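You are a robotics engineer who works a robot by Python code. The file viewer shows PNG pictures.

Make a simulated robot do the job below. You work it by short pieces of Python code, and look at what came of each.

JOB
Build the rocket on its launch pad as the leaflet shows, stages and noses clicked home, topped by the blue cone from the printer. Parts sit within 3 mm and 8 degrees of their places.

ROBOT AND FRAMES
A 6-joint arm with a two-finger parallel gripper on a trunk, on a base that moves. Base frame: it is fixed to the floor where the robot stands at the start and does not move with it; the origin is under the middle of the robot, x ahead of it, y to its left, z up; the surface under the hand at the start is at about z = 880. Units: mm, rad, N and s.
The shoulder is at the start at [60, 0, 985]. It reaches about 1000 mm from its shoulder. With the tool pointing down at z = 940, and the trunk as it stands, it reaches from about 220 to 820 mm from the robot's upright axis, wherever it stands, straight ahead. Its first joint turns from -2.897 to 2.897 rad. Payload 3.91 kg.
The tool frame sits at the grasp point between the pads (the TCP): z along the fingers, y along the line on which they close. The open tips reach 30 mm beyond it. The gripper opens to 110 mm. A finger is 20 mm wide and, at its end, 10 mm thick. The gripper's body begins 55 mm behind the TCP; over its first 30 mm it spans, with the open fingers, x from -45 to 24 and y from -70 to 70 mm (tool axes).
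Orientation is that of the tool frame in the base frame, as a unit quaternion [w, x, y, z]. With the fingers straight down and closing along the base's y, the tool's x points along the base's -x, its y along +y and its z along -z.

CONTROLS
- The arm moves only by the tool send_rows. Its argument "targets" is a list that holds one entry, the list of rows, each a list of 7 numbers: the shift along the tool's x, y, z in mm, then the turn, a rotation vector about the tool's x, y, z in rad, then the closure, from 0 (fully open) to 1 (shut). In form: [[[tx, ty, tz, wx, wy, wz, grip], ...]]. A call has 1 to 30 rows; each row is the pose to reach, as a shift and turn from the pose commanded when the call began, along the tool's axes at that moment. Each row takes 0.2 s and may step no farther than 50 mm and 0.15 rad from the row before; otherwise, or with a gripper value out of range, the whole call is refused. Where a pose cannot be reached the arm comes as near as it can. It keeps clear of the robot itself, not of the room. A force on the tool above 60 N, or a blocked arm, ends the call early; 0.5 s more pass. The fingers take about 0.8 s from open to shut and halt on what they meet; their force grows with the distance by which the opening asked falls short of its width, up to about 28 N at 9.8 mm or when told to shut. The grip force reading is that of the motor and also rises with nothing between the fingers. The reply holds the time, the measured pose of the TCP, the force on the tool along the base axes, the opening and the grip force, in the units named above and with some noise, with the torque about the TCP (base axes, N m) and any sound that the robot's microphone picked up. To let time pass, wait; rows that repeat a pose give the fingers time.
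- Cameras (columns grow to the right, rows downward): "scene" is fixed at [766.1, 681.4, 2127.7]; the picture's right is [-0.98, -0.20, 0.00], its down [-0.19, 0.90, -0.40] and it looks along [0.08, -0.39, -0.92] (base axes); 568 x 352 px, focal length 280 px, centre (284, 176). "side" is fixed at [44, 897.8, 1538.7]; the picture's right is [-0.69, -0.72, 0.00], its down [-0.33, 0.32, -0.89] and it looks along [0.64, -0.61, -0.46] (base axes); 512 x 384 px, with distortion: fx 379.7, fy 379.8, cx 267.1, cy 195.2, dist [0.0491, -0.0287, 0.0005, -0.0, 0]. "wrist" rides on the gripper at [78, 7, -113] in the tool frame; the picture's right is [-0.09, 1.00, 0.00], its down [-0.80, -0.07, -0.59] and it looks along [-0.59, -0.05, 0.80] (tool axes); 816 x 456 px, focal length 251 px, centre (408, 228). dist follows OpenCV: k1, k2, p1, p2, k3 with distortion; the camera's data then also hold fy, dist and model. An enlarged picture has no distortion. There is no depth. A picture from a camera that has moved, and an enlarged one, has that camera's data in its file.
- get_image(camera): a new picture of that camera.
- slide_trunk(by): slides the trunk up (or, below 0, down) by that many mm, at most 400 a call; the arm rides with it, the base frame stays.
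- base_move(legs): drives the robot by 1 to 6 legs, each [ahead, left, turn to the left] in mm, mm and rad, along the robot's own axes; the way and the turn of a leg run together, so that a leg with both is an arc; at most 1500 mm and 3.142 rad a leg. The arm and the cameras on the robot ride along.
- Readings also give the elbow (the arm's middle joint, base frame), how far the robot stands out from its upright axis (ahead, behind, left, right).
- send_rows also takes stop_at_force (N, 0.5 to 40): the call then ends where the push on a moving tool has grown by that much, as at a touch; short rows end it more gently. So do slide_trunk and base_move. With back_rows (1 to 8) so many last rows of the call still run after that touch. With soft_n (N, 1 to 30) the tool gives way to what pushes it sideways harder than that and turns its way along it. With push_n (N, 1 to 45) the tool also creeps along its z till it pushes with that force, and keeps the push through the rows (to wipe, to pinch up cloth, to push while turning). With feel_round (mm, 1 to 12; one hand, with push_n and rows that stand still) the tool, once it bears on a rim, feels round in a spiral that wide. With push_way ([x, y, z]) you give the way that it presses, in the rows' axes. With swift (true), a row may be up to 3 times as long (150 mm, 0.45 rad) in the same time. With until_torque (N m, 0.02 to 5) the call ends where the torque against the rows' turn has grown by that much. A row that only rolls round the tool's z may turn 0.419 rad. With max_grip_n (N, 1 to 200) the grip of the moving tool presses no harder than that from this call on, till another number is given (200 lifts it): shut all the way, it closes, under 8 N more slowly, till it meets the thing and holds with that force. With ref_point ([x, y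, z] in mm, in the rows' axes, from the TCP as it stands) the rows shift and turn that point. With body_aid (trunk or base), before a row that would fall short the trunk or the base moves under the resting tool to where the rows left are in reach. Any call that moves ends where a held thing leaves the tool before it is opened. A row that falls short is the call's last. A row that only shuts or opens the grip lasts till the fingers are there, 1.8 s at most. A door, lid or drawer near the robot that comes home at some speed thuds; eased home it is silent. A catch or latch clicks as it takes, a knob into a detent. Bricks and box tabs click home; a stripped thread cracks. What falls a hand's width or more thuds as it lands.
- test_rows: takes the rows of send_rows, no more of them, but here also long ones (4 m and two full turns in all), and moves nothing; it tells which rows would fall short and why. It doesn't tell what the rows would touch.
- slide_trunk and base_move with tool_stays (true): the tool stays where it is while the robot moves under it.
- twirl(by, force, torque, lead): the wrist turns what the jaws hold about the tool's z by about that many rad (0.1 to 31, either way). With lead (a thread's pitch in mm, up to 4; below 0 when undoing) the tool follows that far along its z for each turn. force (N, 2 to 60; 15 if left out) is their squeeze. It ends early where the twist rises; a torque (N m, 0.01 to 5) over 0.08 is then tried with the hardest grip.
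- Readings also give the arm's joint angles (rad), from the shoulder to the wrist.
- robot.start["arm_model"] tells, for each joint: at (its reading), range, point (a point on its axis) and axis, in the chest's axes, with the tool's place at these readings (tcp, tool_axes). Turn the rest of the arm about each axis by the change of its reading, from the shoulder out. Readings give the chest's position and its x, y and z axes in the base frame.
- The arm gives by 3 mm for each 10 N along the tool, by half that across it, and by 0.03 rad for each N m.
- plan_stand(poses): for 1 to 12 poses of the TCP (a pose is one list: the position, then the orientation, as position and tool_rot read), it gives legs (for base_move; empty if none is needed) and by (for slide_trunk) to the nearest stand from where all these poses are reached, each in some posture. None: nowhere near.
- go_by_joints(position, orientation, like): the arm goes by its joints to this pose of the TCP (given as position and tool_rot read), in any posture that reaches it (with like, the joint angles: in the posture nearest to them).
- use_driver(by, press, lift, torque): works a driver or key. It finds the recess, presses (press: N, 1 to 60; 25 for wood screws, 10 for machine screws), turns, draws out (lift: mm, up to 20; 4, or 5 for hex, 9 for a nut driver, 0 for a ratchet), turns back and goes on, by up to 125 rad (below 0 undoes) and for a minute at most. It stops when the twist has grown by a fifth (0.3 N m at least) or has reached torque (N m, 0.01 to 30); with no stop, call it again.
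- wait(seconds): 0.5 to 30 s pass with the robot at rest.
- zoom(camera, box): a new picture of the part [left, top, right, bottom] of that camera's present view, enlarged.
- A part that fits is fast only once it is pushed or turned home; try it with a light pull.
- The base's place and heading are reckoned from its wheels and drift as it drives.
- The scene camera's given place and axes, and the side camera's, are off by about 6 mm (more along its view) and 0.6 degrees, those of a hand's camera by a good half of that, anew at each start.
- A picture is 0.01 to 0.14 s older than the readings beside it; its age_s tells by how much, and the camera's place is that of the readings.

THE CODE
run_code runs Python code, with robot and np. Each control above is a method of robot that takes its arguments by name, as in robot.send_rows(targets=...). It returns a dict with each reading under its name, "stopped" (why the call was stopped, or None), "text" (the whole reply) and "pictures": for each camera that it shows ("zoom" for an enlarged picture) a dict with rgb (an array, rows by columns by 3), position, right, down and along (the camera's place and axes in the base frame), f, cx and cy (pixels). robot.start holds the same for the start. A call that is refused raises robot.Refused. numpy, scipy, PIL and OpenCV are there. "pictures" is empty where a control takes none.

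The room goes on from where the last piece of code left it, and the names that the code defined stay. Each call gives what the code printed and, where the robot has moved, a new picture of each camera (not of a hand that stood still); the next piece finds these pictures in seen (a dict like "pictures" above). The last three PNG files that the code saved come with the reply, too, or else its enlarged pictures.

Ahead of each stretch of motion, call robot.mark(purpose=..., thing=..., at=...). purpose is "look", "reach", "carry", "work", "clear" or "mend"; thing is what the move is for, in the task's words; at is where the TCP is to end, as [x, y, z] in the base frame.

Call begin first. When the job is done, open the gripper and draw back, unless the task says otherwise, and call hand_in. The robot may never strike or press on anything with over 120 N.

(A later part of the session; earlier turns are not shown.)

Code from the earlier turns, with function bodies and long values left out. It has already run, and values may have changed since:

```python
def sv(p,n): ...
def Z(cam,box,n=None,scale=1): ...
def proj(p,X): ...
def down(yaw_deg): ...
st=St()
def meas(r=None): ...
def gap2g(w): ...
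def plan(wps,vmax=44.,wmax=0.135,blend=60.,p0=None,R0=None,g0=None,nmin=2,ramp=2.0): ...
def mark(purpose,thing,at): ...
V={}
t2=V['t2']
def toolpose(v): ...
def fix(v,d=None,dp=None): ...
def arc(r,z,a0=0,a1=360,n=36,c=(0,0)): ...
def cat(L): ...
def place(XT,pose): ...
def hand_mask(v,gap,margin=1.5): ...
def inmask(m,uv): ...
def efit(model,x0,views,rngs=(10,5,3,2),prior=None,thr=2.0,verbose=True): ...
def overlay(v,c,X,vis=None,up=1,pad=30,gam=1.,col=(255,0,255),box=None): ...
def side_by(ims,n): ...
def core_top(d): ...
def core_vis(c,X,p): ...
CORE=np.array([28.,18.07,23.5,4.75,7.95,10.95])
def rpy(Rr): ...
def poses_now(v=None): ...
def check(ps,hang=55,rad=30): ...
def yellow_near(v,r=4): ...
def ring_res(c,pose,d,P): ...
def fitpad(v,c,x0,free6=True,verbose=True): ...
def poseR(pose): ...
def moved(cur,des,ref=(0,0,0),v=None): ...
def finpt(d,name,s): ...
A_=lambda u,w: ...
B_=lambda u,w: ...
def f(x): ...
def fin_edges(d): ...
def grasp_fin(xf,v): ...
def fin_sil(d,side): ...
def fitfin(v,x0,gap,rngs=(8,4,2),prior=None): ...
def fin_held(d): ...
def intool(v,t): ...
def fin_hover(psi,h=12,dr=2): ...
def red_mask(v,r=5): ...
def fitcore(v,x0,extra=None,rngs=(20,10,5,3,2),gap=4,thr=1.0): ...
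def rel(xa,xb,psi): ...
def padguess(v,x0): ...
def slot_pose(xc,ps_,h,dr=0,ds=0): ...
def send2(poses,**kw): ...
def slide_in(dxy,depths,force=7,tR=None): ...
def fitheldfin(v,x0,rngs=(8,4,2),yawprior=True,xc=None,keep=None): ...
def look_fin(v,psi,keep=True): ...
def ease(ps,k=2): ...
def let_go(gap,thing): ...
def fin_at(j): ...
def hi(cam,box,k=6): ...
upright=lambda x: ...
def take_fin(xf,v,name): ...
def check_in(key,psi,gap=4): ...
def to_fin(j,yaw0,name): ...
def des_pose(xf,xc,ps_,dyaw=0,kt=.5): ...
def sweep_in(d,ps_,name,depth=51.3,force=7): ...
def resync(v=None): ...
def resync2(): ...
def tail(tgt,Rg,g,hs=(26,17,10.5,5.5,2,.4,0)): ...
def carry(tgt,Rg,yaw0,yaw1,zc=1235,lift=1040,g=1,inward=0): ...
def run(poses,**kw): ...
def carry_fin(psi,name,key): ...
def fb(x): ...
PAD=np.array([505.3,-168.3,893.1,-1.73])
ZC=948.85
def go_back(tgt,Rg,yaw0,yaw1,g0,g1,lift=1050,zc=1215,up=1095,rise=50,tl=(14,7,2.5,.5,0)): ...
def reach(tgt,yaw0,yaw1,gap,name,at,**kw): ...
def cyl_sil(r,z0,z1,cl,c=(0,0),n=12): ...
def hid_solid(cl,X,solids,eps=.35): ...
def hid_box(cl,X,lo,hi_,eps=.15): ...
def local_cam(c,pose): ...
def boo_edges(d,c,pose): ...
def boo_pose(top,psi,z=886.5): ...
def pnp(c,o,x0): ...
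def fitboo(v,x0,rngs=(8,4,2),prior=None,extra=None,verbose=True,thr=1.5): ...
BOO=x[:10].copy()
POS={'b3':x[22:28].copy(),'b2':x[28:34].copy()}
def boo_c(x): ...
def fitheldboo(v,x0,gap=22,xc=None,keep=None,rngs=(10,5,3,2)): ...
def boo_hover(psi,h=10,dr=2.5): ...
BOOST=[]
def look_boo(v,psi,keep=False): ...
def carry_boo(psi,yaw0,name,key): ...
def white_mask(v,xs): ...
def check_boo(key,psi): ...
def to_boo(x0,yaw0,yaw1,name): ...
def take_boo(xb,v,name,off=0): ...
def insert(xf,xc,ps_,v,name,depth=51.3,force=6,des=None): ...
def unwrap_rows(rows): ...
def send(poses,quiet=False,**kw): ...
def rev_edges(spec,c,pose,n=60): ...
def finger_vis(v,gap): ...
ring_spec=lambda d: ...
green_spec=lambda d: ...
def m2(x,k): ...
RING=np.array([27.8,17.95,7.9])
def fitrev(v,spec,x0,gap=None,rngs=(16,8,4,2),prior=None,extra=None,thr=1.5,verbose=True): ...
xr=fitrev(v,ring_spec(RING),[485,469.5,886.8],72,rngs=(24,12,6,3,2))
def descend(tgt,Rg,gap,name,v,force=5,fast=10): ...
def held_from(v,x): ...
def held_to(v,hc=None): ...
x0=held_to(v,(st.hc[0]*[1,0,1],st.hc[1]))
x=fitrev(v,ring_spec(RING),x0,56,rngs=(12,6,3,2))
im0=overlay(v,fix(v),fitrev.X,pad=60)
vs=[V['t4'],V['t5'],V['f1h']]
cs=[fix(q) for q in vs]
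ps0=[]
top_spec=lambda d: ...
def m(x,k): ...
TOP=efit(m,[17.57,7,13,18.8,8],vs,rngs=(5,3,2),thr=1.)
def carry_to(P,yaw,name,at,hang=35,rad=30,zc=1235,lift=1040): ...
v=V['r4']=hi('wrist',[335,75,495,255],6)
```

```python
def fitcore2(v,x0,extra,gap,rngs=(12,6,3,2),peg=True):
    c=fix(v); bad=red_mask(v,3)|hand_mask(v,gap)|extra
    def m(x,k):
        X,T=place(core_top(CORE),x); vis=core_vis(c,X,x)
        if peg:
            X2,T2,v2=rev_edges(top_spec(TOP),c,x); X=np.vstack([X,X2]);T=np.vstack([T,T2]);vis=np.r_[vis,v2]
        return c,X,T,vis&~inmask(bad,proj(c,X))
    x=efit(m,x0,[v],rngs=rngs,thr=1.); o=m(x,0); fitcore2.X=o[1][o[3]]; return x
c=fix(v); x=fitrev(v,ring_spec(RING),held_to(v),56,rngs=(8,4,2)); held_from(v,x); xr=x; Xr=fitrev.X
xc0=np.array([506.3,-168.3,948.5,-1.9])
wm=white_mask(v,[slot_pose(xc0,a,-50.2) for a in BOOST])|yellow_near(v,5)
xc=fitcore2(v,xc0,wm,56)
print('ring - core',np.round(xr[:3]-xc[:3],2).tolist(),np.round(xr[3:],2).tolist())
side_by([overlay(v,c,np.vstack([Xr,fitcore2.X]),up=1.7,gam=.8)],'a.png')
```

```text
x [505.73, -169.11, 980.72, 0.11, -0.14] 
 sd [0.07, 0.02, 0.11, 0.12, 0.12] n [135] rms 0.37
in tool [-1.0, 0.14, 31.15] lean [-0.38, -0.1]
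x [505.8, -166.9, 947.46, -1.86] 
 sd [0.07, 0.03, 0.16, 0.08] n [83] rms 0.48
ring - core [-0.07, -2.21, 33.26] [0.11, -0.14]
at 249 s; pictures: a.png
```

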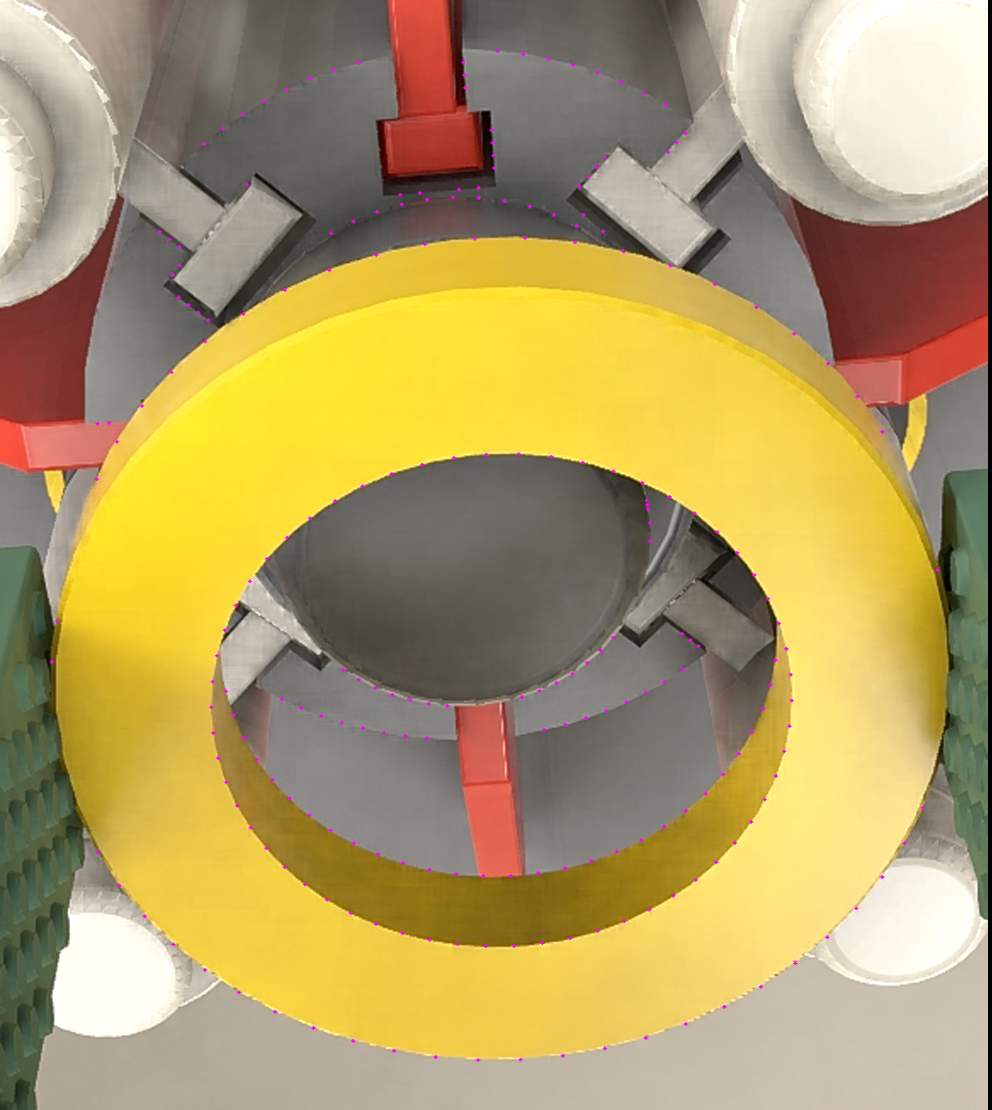

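```python
def lower(d,entry,name,force=5,over=4.5):
    """d: part bottom - seat; entry: height where the fit begins"""
    p0=st.p.copy(); e=-np.array([d[0],d[1],0]); h=d[2]; ps=[]
    h1=max(entry+3,h-12) if h>entry+4 else h
    for s,f in zip([.5,.9,1],[.2,.55,1]): ps.append((p0+e*s-[0,0,(h-h1)*f],st.R,1))
    z=h1
    while z>-over:
        z-=4.8 if z>entry+7 else 2. if z>entry-3 else 3. if z>4 else 1.5
        ps.append((p0+e-[0,0,h-z],st.R,1))
    z0=meas()[0][2]; mark('work',name,meas()[0]+e-[0,0,h]); r=send2(ps[:30],stop_at_force=force); dz=z0-meas()[0][2]; print('went down %.1f of %.1f'%(dz,h)); return h-dz
left=lower(xr[:3]-xc[:3],9,'yellow ring')
v=V['r5']=hi('wrist',[335,95,495,255],6); c=fix(v); x=fitrev(v,ring_spec(RING),held_to(v),56,rngs=(8,4,2),extra=lambda c,X:~((np.hypot(*(X[:,:2]-held_to(v)[:2]).T)<20))); held_from(v,x); sv(v,'a.png'); Z('side',[385,180,440,235],'b.png',2)
```

```text
t 252.2 p [ 506.2 -167.1  981. ] rpy [-0.11, -0.12, 178.28] F [0.4, 0.3, 0.5] T [-0.07, -0.04, 0.02] gap 55.1 gf 28.3 | stop: stopped in row 13: the force on the tool changed by as much as was asked; the commanded pose now lies on the row's line, as far along as the tool got ["joints allow a turn about the tool's z of: [0.524, -5.236]", "stopped in row 13: the force on the tool changed by as much as was asked; the commanded pose now lies on the row's line, as far along as the tool got"]
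went down 31.4 of 33.3
x [506.07, -167.16, 948.63, -0.01, -0.53] 
 sd [0.12, 0.03, 0.2, 0.23, 0.28] n [46] rms 0.26
in tool [-0.92, 0.14, 31.11] lean [-0.62, -0.09]
at 252 s; pictures: scene, wrist, side, a.png, b.png
```

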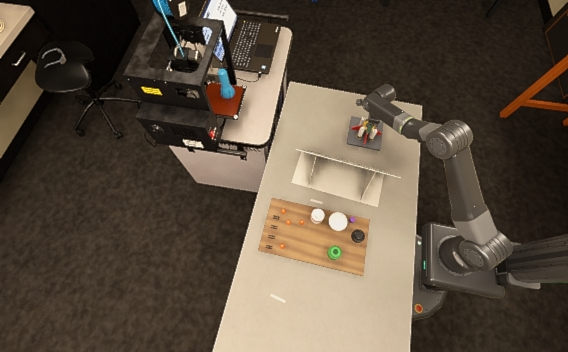

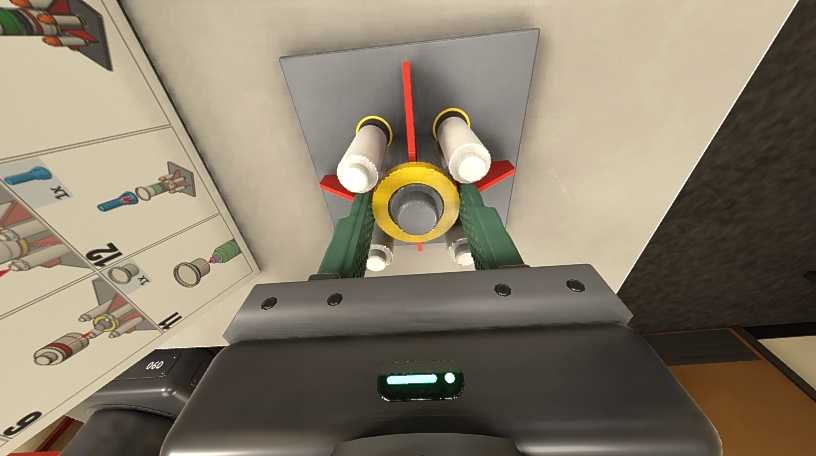

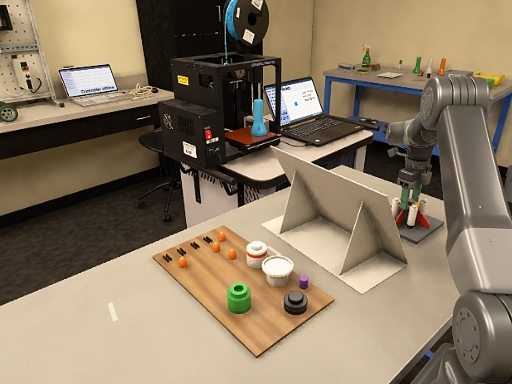

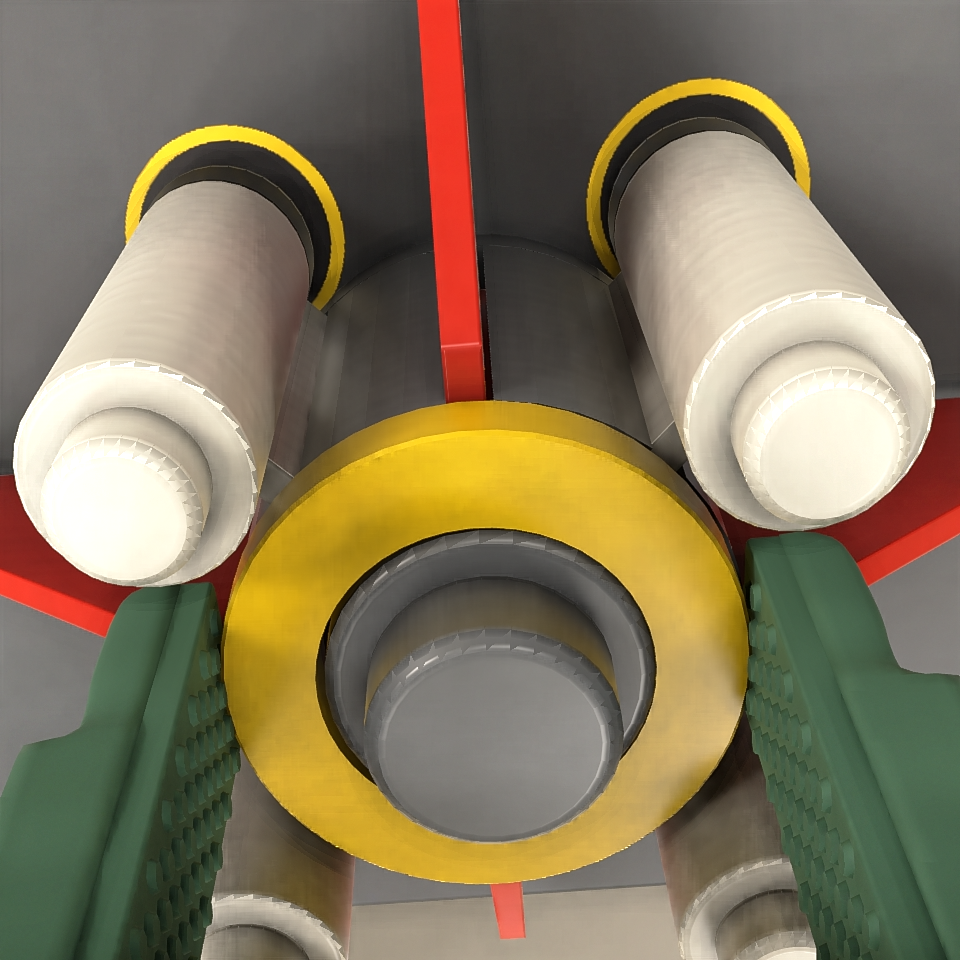

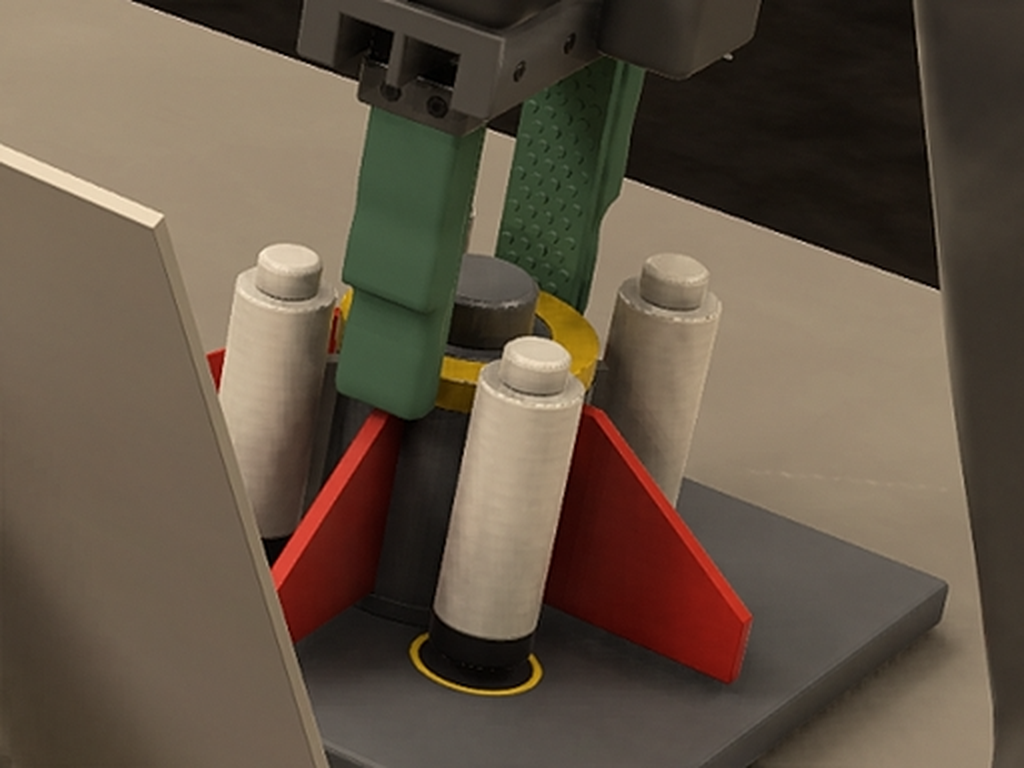

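```python
white_spec=lambda d:dict(sil=[(d[0],2,d[1]-1)],circ=[(d[0],d[1],'far'),(d[0],0,'near'),(d[0]+.05,d[5],'near'),(d[0]+.05,d[6],'near'),(d[2],d[3],'far'),(d[2],d[4],'near')],solid=[(d[0],0,d[1]+.5),(d[2],d[1],d[3]+.5)])
vs=[t2,V['t3w'],V['r1s']]; cs=[fix(q) for q in vs]
def m(x,k):
    X,T,vis=rev_edges(white_spec(x[:7]),cs[k],[*x[7+3*k:10+3*k],0]); return cs[k],X,T,vis
x=efit(m,np.r_[28,49,14.5,60,50,35,44,[681.5,326,887]*3],vs,rngs=(20,12,6,3,2),prior=lambda x:[(x[0]-28)/.01,(x[9]-887)/1,(x[12]-887)/1,(x[15]-886)/1])
side_by([overlay(vs[k],cs[k],m(x,k)[1],m(x,k)[3],up=(1.3,1,.7)[k]) for k in range(3)],'b.png'); WHITE=x[:7].copy(); POS['white']=x[7:].reshape(3,3).mean(0); print(POS['white'])
```

```text
x [28.0, 49.21, 15.48, 59.17, 433976559142043.75, 33.47, 43.41, 682.01, 325.97, 886.08, 681.38, 325.4, 886.94, 680.79, 326.84, 886.0] 
 sd [0.01, 0.12, 0.05, 0.14, 0.0, 0.05, 0.05, 0.03, 0.08, 0.22, 0.03, 0.07, 0.18, 0.12, 0.17, 0.17] n [155, 152, 98] rms 0.4
[681.4 326.1 886.3]
at 252 s; pictures: none, as the robot has not moved
```

```python
x0=x.copy(); x0[4]=50; x0[2]=15.2; x0[3]=60
x=efit(m,x0,vs,rngs=(10,6,3,2),prior=lambda x:[(x[0]-28)/.01,(x[4]-50.2)/.3,(x[9]-887)/1,(x[12]-887)/1,(x[15]-886)/1],thr=1.)
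side_by([overlay(vs[k],cs[k],m(x,k)[1],m(x,k)[3],up=(1.2,.9,.6)[k]) for k in range(3)],'b.png'); WHITE=x[:7].copy(); POS['white']=x[7:].reshape(3,3).mean(0); print(POS['white'])
```

```text
x [28.0, 49.06, 15.46, 59.09, 49.6, 33.49, 43.44, 681.99, 326.04, 886.32, 681.35, 325.47, 887.18, 680.87, 326.73, 885.88] 
 sd [0.01, 0.1, 0.03, 0.11, 0.07, 0.05, 0.05, 0.03, 0.08, 0.2, 0.03, 0.06, 0.16, 0.11, 0.16, 0.16] n [176, 170, 127] rms 0.42
[681.4 326.1 886.5]
at 252 s; pictures: b.png
```

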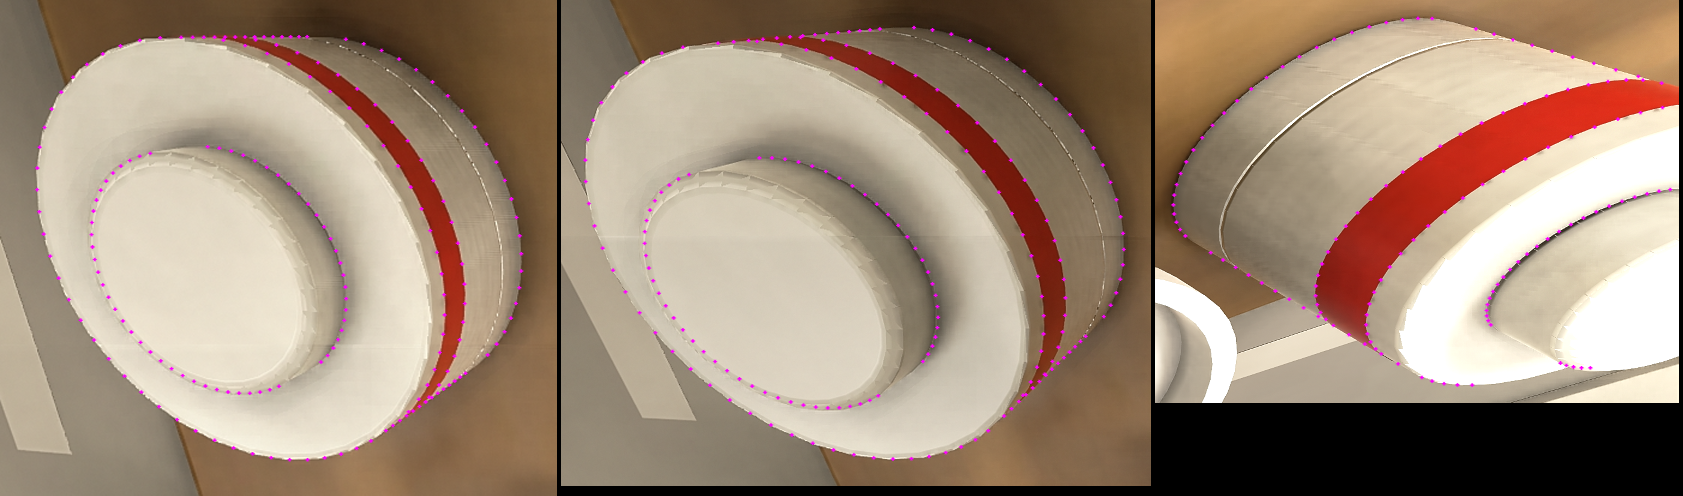

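```python
let_go(66,'yellow ring'); resync2()
reach([681.4,326.1,988],st.yaw,-158,72,'white stage',[681.4,326.1,931],rise=50); st.yaw=-158
v=V['w1']=hi('wrist',[350,100,482,240],6); xw=fitrev(v,white_spec(WHITE),POS['white'],72,rngs=(24,12,6,3,2)); side_by([overlay(v,fix(v),fitrev.X,pad=80,up=1.3)],'a.png')
Z('side',[385,180,440,235],'b.png',2)
```

```text
t 253.0 p [ 506.2 -166.2  980.2] rpy [-0.23, -0.12, 178.4] F [-0.4, 0.6, 0.1] T [-0.01, 0.02, 0.02] gap 66.1 gf 0.0 | stop: None ['mean force: [0.2, -0.54, 0.45]', "joints allow a turn about the tool's z of: [0.524, -5.236]"]
rows 25 ikerr 0.0 hand-leaflet 40 arm-leaflet 114 maxdq 0.09 q4min 0.76 q6max 1.55 q7 2.33..2.77
t 258.9 p [681.  325.8 989.5] rpy [-0.09, 0.13, -158.1] F [-0.1, 0.8, -0.7] T [-0.01, -0.04, -0.02] gap 71.9 gf 0.0 | stop: None ["joints allow a turn about the tool's z of: [0.175, -5.76]"]
cmd [681.4, 326.1, 988.0] [0.0, 0.0, -158.0] | cam [680.51, 326.62, 989.58] [-0.14, 0.03, -158.01] | tcp [681.  325.8 989.5] [-0.09, 0.13, -158.1] | fk [680.9 326.8 988.5] [0.1, 0.22, -158.0]
x [680.61, 326.7, 887.7] 
 sd [0.04, 0.02, 0.09] n [163] rms 0.53
at 259 s; pictures: scene, wrist, side, a.png, b.png
```

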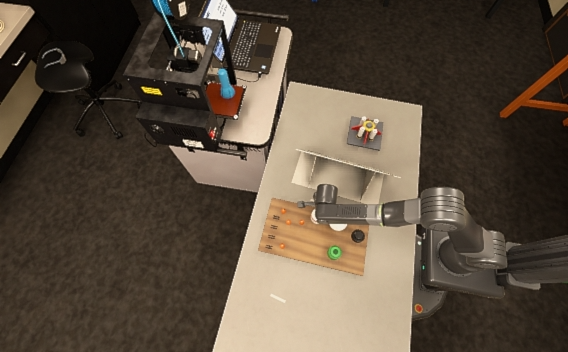

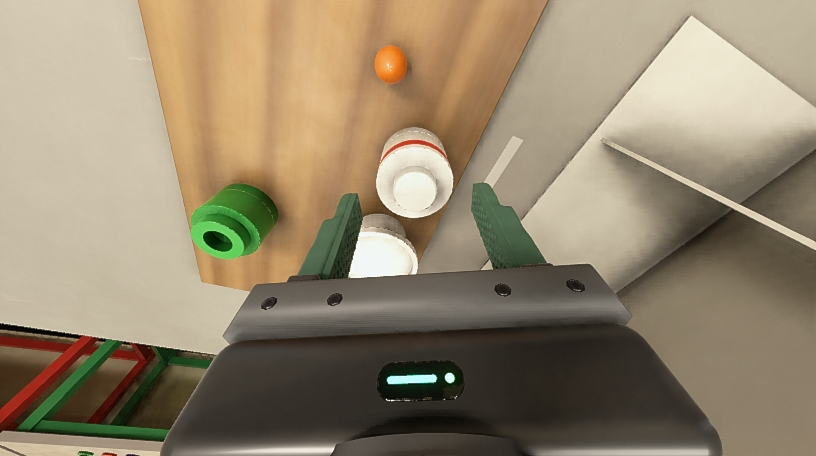

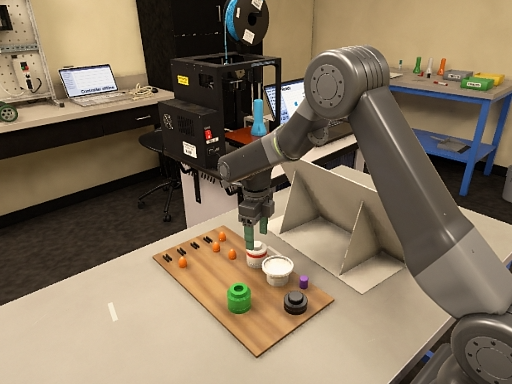

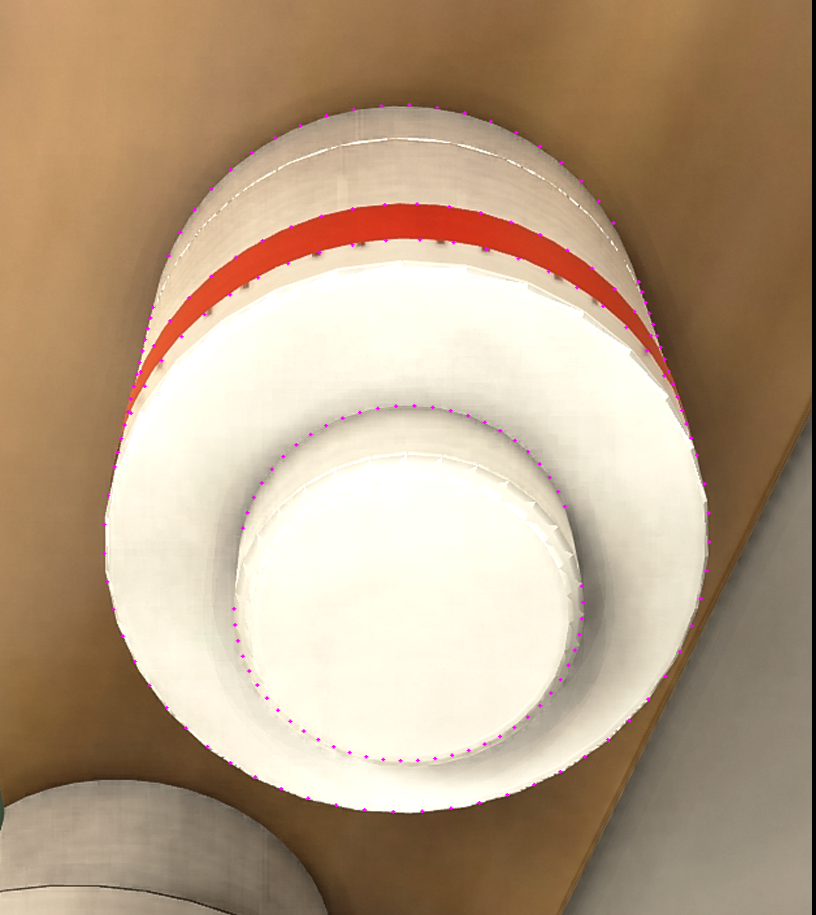

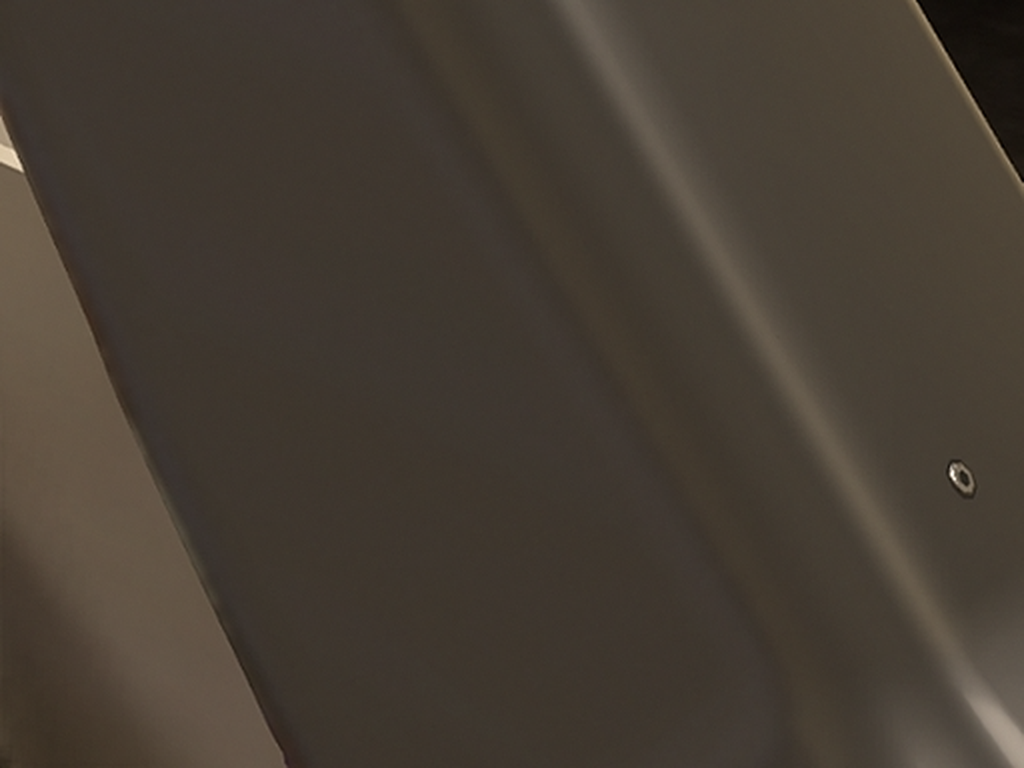

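```python
def take_round(spec,x,v,yaw,gap,dz,width,name,box=[345,125,487,272],key=None,tol=2.5):
    r=descend(np.array(x[:3])+[0,0,dz],down(yaw),gap,name,v)
    if r['stopped']: return None
    w=hi('wrist',box,6); x=fitrev(w,spec,held_to(w,(np.array([0,0,dz]),np.array([0,0,-1.])))[:3],gap,rngs=(20,10,5,3,2)); held_from(w,x)
    if np.hypot(*st.hc[0][:2])>tol or len(efit.E[0][0])<.6*len(fitrev.X): side_by([overlay(w,fix(w),fitrev.X,pad=120)],'b.png'); return None
    r=send([(st.p,st.R,1.0)]); st.yaw=yaw
    w=V[key]=hi('wrist',box,6); x=fitrev(w,spec,held_to(w,(st.hc[0]*[1,0,1],st.hc[1]))[:3],width,rngs=(10,5,3,2)); held_from(w,x)
    side_by([overlay(w,fix(w),fitrev.X,pad=80)],'b.png'); return w
w=take_round(white_spec(WHITE),xw,v,-158,70,44,56,'white stage',key='w2')
if w is not None:
    r=carry_to([505.6,-167.6,984],-181.7,'white stage',[505.6,-167.6,1001],hang=45)
    v=V['w3']=hi('wrist',[335,75,495,275],6); sv(v,'a.png')
```

```text
t 261.8 p [680.8 323.6 930.2] rpy [-0.11, 0.02, -157.99] F [-0.4, -1.6, -0.8] T [0.04, -0.03, 0.03] gap 69.9 gf 0.0 | stop: None ["joints allow a turn about the tool's z of: [0.175, -5.76]"]
x [681.05, 327.14, 887.31] 
 sd [0.03, 0.02, 0.06] n [142] rms 0.58
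in tool [0.5, -1.94, 43.13] lean [-0.16, -0.16]
t 263.1 p [681.  324.1 930.6] rpy [-0.11, 0.02, -157.99] F [-0.3, 0.0, -0.4] T [0.0, 0.0, -0.02] gap 54.7 gf 28.4 | stop: None ['mean force: [0.0, 0.14, 0.28]', "joints allow a turn about the tool's z of: [0.175, -5.76]"]
x [682.15, 325.81, 887.63] 
 sd [0.03, 0.02, 0.05] n [135] rms 0.47
in tool [0.67, 0.21, 43.22] lean [-0.1, -0.18]
rows 29 ikerr 0.0 hand-leaflet 45 arm-leaflet 107 maxdq 0.08 q4min 0.68 q6max 1.54 q7 2.34..2.80
[ 504.9 -167.4 1027.2]
t 269.6 p [ 504.  -166.9 1025.9] rpy [-0.11, -0.0, 178.51] F [0.2, -0.6, -0.6] T [0.01, 0.03, 0.03] gap 54.8 gf 27.5 | stop: None ["joints allow a turn about the tool's z of: [0.524, -5.236]"]
cmd [504.93, -167.37, 1027.22] [0.0, 0.0, 178.3] | cam [505.48, -167.39, 1027.44] [-0.01, -0.03, 178.39] | tcp [ 504.  -166.9 1025.9] [-0.11, -0.0, 178.51] | fk [ 504.3 -167.4 1027.2] [0.06, 0.09, 178.45]
at 270 s; pictures: scene, wrist, side, b.png, a.png
```

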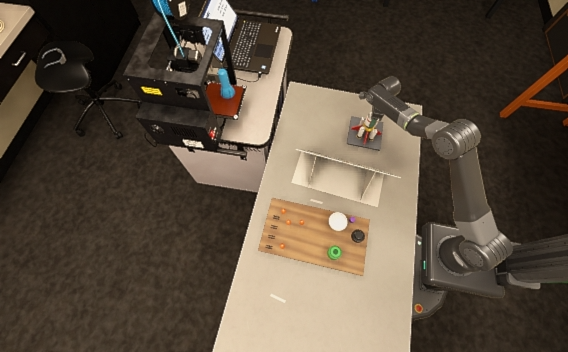

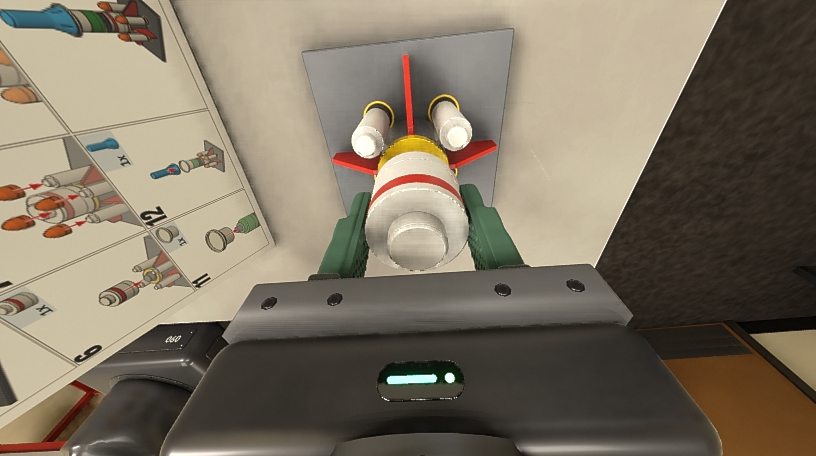

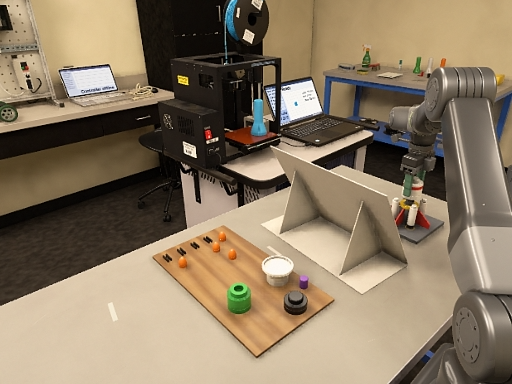

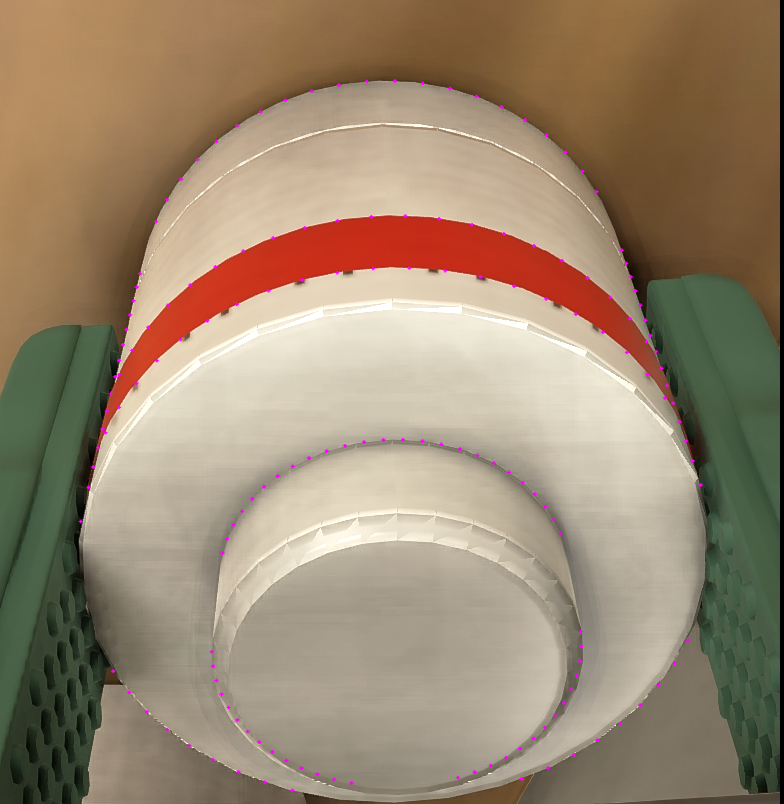

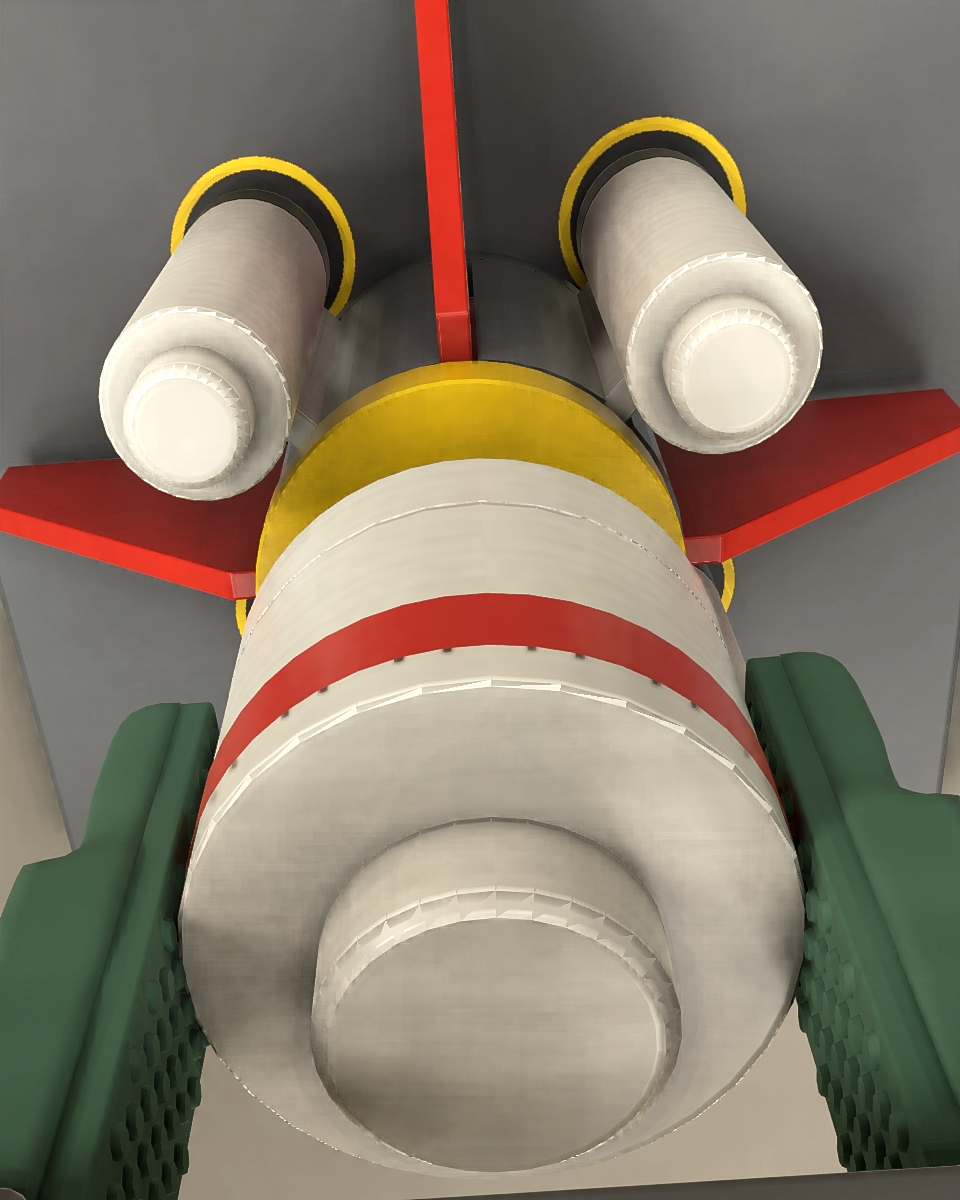

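```python
v=V['w3']
xw=fitrev(v,white_spec(WHITE),held_to(v)[:3],56); Xw=fitrev.X
held_from(v,xw)
xp=fitpad(v,fix(v),padguess(v,PAD))
print('held',xw,'pad',xp)
side_by([overlay(v,fix(v),Xw,box=(0,0,v['rgb'].shape[1],v['rgb'].shape[0]))],'a.png')
```

```text
x [506.09, -167.52, 984.12] 
 sd [0.03, 0.02, 0.06] n [135] rms 0.52
in tool [0.63, 0.12, 43.31] lean [-0.03, -0.01]
pad [506.16, -168.05, 893.31, -1.8] sd [0.02, 0.01, 0.1, 0.02] n [28  4  5 27] rms 1.05
held [ 506.1 -167.5  984.1] pad [ 506.2 -168.1  893.3   -1.8]
at 270 s; pictures: a.png
```

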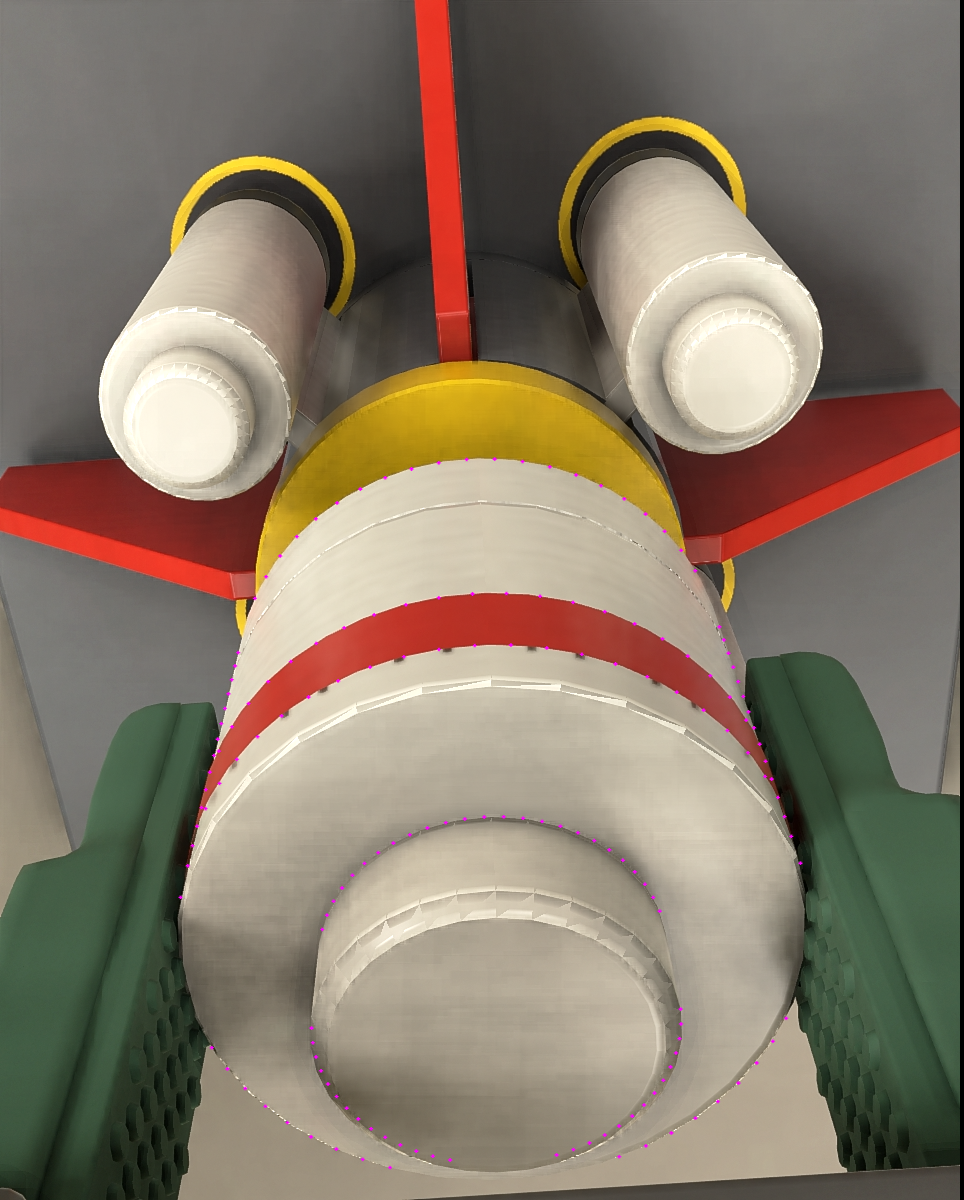

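```python
c=fix(v)
def mring(x,k):
    cl=local_cam(c,[x[0],x[1],x[2],0]); L=[];M=[]
    for r,z in [(RING[0],RING[2]),(RING[0],0)]:
        X,T=arc(r,z,n=120); dot=((cl[:2]-X[:,:2])*X[:,:2]).sum(1)/r/np.linalg.norm(cl[:2]-X[:,:2],axis=1)
        L.append((X,T)); M.append(dot>(-.3 if z>0 else .25))
    X,T=place(cat(L),[x[0],x[1],x[2],0]); vis=np.concatenate(M)
    vis&=~hid_solid(np.array(c['position']),X,[(xw[0],xw[1],28.3,xw[2],xw[2]+50)],.25)
    return c,X,T,vis
xr=efit(mring,[506.3,-167.4,949.0],[v],rngs=(10,6,3,2),thr=1.5)
xr2=efit(mring,[506.3,-167.4,949.0],[v],rngs=(10,6,3,2),thr=1.5,prior=lambda x:np.array([(x[2]-(ZC+xp[2]-PAD[2]))*50]))
o=mring(xr2,0)
side_by([overlay(v,c,o[1][o[3]],up=2,pad=40)],'a.png')
print(BOO,BOOST)
```

```text
x [506.68, -167.0, 950.36] 
 sd [0.09, 0.03, 0.34] n [85] rms 0.57
x [506.35, -166.99, 949.06] 
 sd [0.02, 0.03, 0.02] n [85] rms 0.61
[10.2  4.7 49.   0.8 23.7 11.  67.   7.  74.3  7.4] [np.float64(43.27), np.float64(-46.73), np.float64(-136.73), np.float64(-226.73)]
at 270 s; pictures: a.png
```

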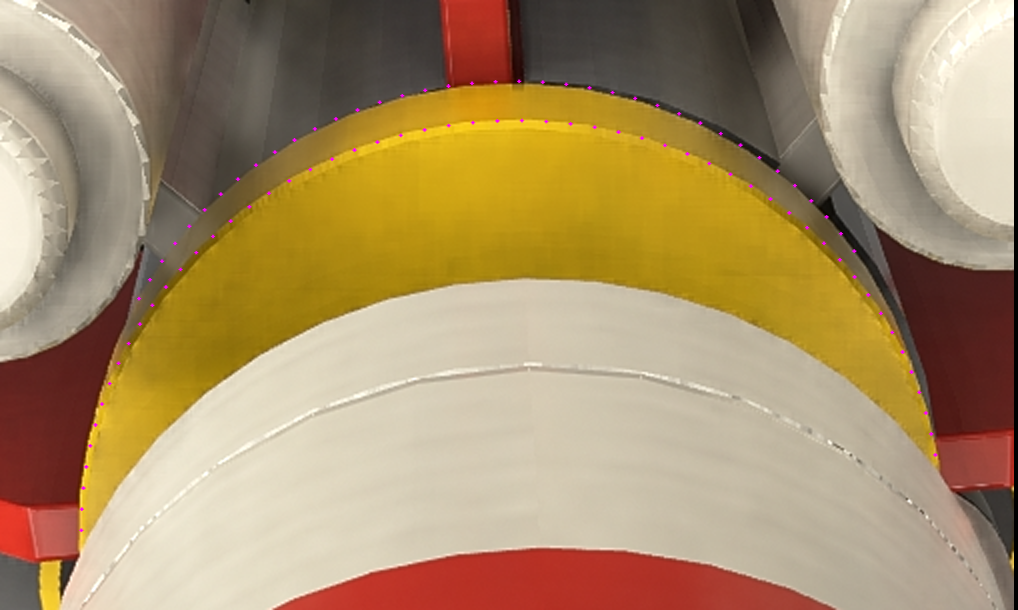

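```python
d=np.array([xw[0]-506.4,xw[1]+167.35,xw[2]-957.1]); print(d)
hrem=lower(d,12.3,'white stage with the red band',force=6)
print(hrem, st.last['text'])
```

```text
[-0.3 -0.2 27. ]
t 272.8 p [ 504.3 -166.3 1001.4] rpy [0.46, -0.22, 178.39] F [-1.1, -2.4, -0.8] T [-0.17, 0.07, 0.07] gap 54.8 gf 28.2 | stop: stopped in row 13: the force on the tool changed by as much as was asked; the commanded pose now lies on the row's line, as far along as the tool got ["joints allow a turn about the tool's z of: [0.524, -5.236]", 'heard: snap', "stopped in row 13: the force on the tool changed by as much as was asked; the commanded pose now lies on the row's line, as far along as the tool got"]
went down 24.5 of 27.0
2.523795638183401 t: 272.8
position: [504.3, -166.3, 1001.4]
tool_rot: [0.004, 1.0, -0.014, -0.002]
force: [-1.1, -2.4, -0.8]
torque: [-0.17, 0.07, 0.07]
finger_gap: 54.8
grasp_force: 28.2
joint angles: [0.827, 1.073, 0.0, 0.803, -0.01, 1.258, 2.347]
elbow: [326.0, 124.4, 1363.1]
joints allow a turn about the tool's z of: [0.524, -5.236]
trunk travel left (down, up): [-530.0, 10.0]
robot x, y, heading: [26.2, 384.1, 0.0]
stands out: [579.0, 280.0, 280.0, 607.0]
chest position: [29.8, 379.9, 1114.2]
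chest axes: [[1.0, 0.0024, -0.0011], [-0.0024, 1.0, 0.0023], [0.0011, -0.0023, 1.0]]
heard: snap
stopped in row 13: the force on the tool changed by as much as was asked; the commanded pose now lies on the row's line, as far along as the tool got
at 273 s; pictures: scene, wrist, side
```

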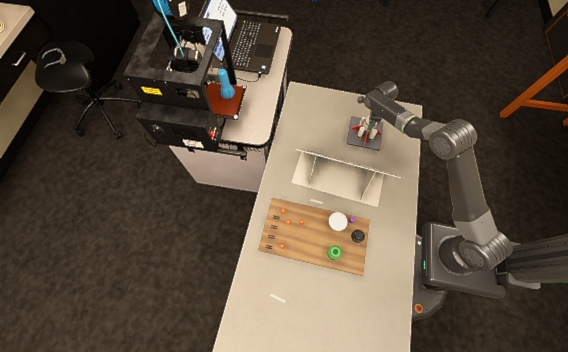

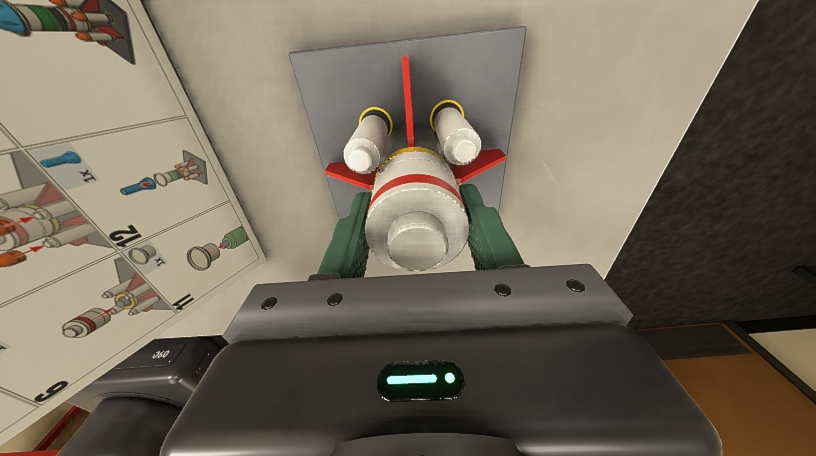

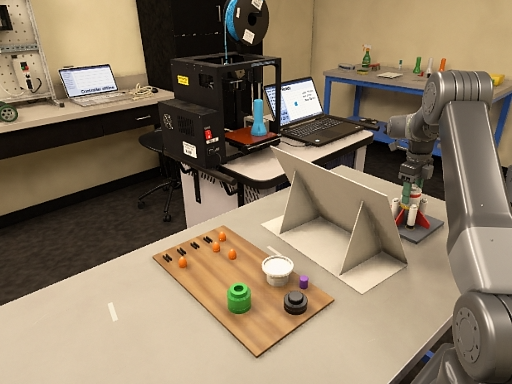

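```python
v=V['w4']=hi('wrist',[335,90,495,275],6)
x=fitrev(v,white_spec(WHITE),held_to(v)[:3],56); held_from(v,x)
xp=fitpad(v,fix(v),padguess(v,PAD)); poses_now(v)
print('height over pad',x[2]-xp[2], 'expected',957.0-893.1)
sv(v,'a.png')
Z('side',[375,165,455,245],'b.png')
print([ (l['force'],l['position']) for l in st.log[-2:]])
```

```text
x [506.45, -166.74, 957.5] 
 sd [0.04, 0.02, 0.06] n [121] rms 0.61
in tool [0.78, -0.21, 43.35] lean [-0.23, 0.43]
pad [506.14, -167.9, 892.21, -1.72] sd [0.02, 0.01, 0.09, 0.02] n [28  2  1 28] rms 2.13
cmd [505.24, -167.2, 1002.72] [0.0, 0.0, 178.3] | cam [505.84, -166.61, 1000.86] [0.43, -0.23, 178.5] | tcp [ 504.3 -166.3 1001.4] [0.46, -0.22, 178.39] | fk [ 504.6 -167.1 1001.9] [0.59, -0.13, 178.44]
height over pad 65.2903232929433 expected 63.89999999999998
[([0.2, -0.6, -0.6], [504.0, -166.9, 1025.9]), ([-1.1, -2.4, -0.8], [504.3, -166.3, 1001.4])]
at 273 s; pictures: a.png, b.png
```

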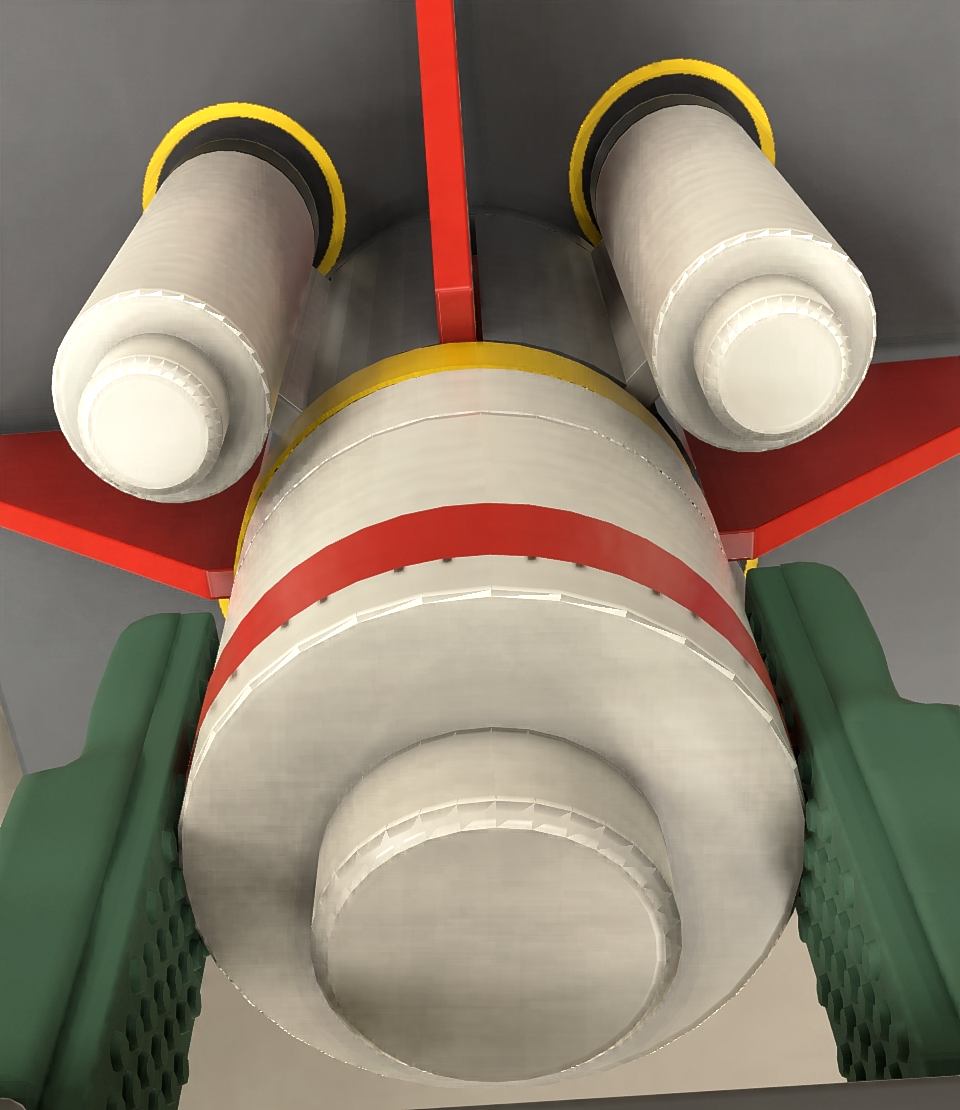

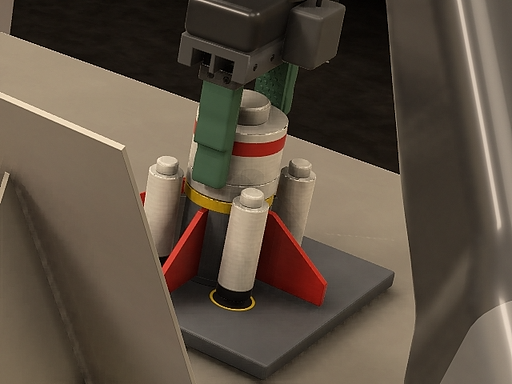

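```python
p0=st.p.copy(); mark('work','white stage with the red band',meas()[0])
r=send([(p0-[0,0,h],st.R,1) for h in (1.5,3,4.2,4.2,4.2)])
v1=hi('wrist',[335,90,495,275],6)
r=send([(p0+[0,0,h],st.R,1) for h in (-1.5,.5,2.2,2.2,2.2)])
v2=hi('wrist',[335,90,495,275],6)
for w in (v1,v2):
    x=fitrev(w,white_spec(WHITE),held_to(w)[:3],56); held_from(w,x); print(toolpose(w)[0])
side_by([v1['rgb'][:700],v2['rgb'][:700]],'a.png')
```

```text
t 273.8 p [ 504.1 -166.6 1001.3] rpy [0.34, 0.0, 178.4] F [-0.3, -3.5, 7.4] T [-0.13, 0.13, 0.03] gap 54.8 gf 27.3 | stop: None ['mean force: [-0.44, -4.56, 7.69]', "joints allow a turn about the tool's z of: [0.524, -5.236]"]
t 274.9 p [ 503.8 -166.7 1001.4] rpy [0.23, 0.12, 178.51] F [1.0, -2.2, -3.7] T [-0.26, -0.02, 0.02] gap 54.8 gf 27.6 | stop: None ['mean force: [0.42, -3.07, -3.55]', "joints allow a turn about the tool's z of: [0.524, -5.236]"]
x [505.23, -167.81, 958.55] 
 sd [0.03, 0.02, 0.06] n [126] rms 0.62
in tool [0.63, -0.08, 43.42] lean [-0.07, 0.29]
[ 504.7 -167.7 1002. ]
x [505.04, -166.93, 958.06] 
 sd [0.03, 0.02, 0.06] n [129] rms 0.62
in tool [0.56, 0.04, 43.34] lean [0.06, 0.15]
[ 504.4 -166.8 1001.4]
at 275 s; pictures: scene, wrist, side, a.png
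```

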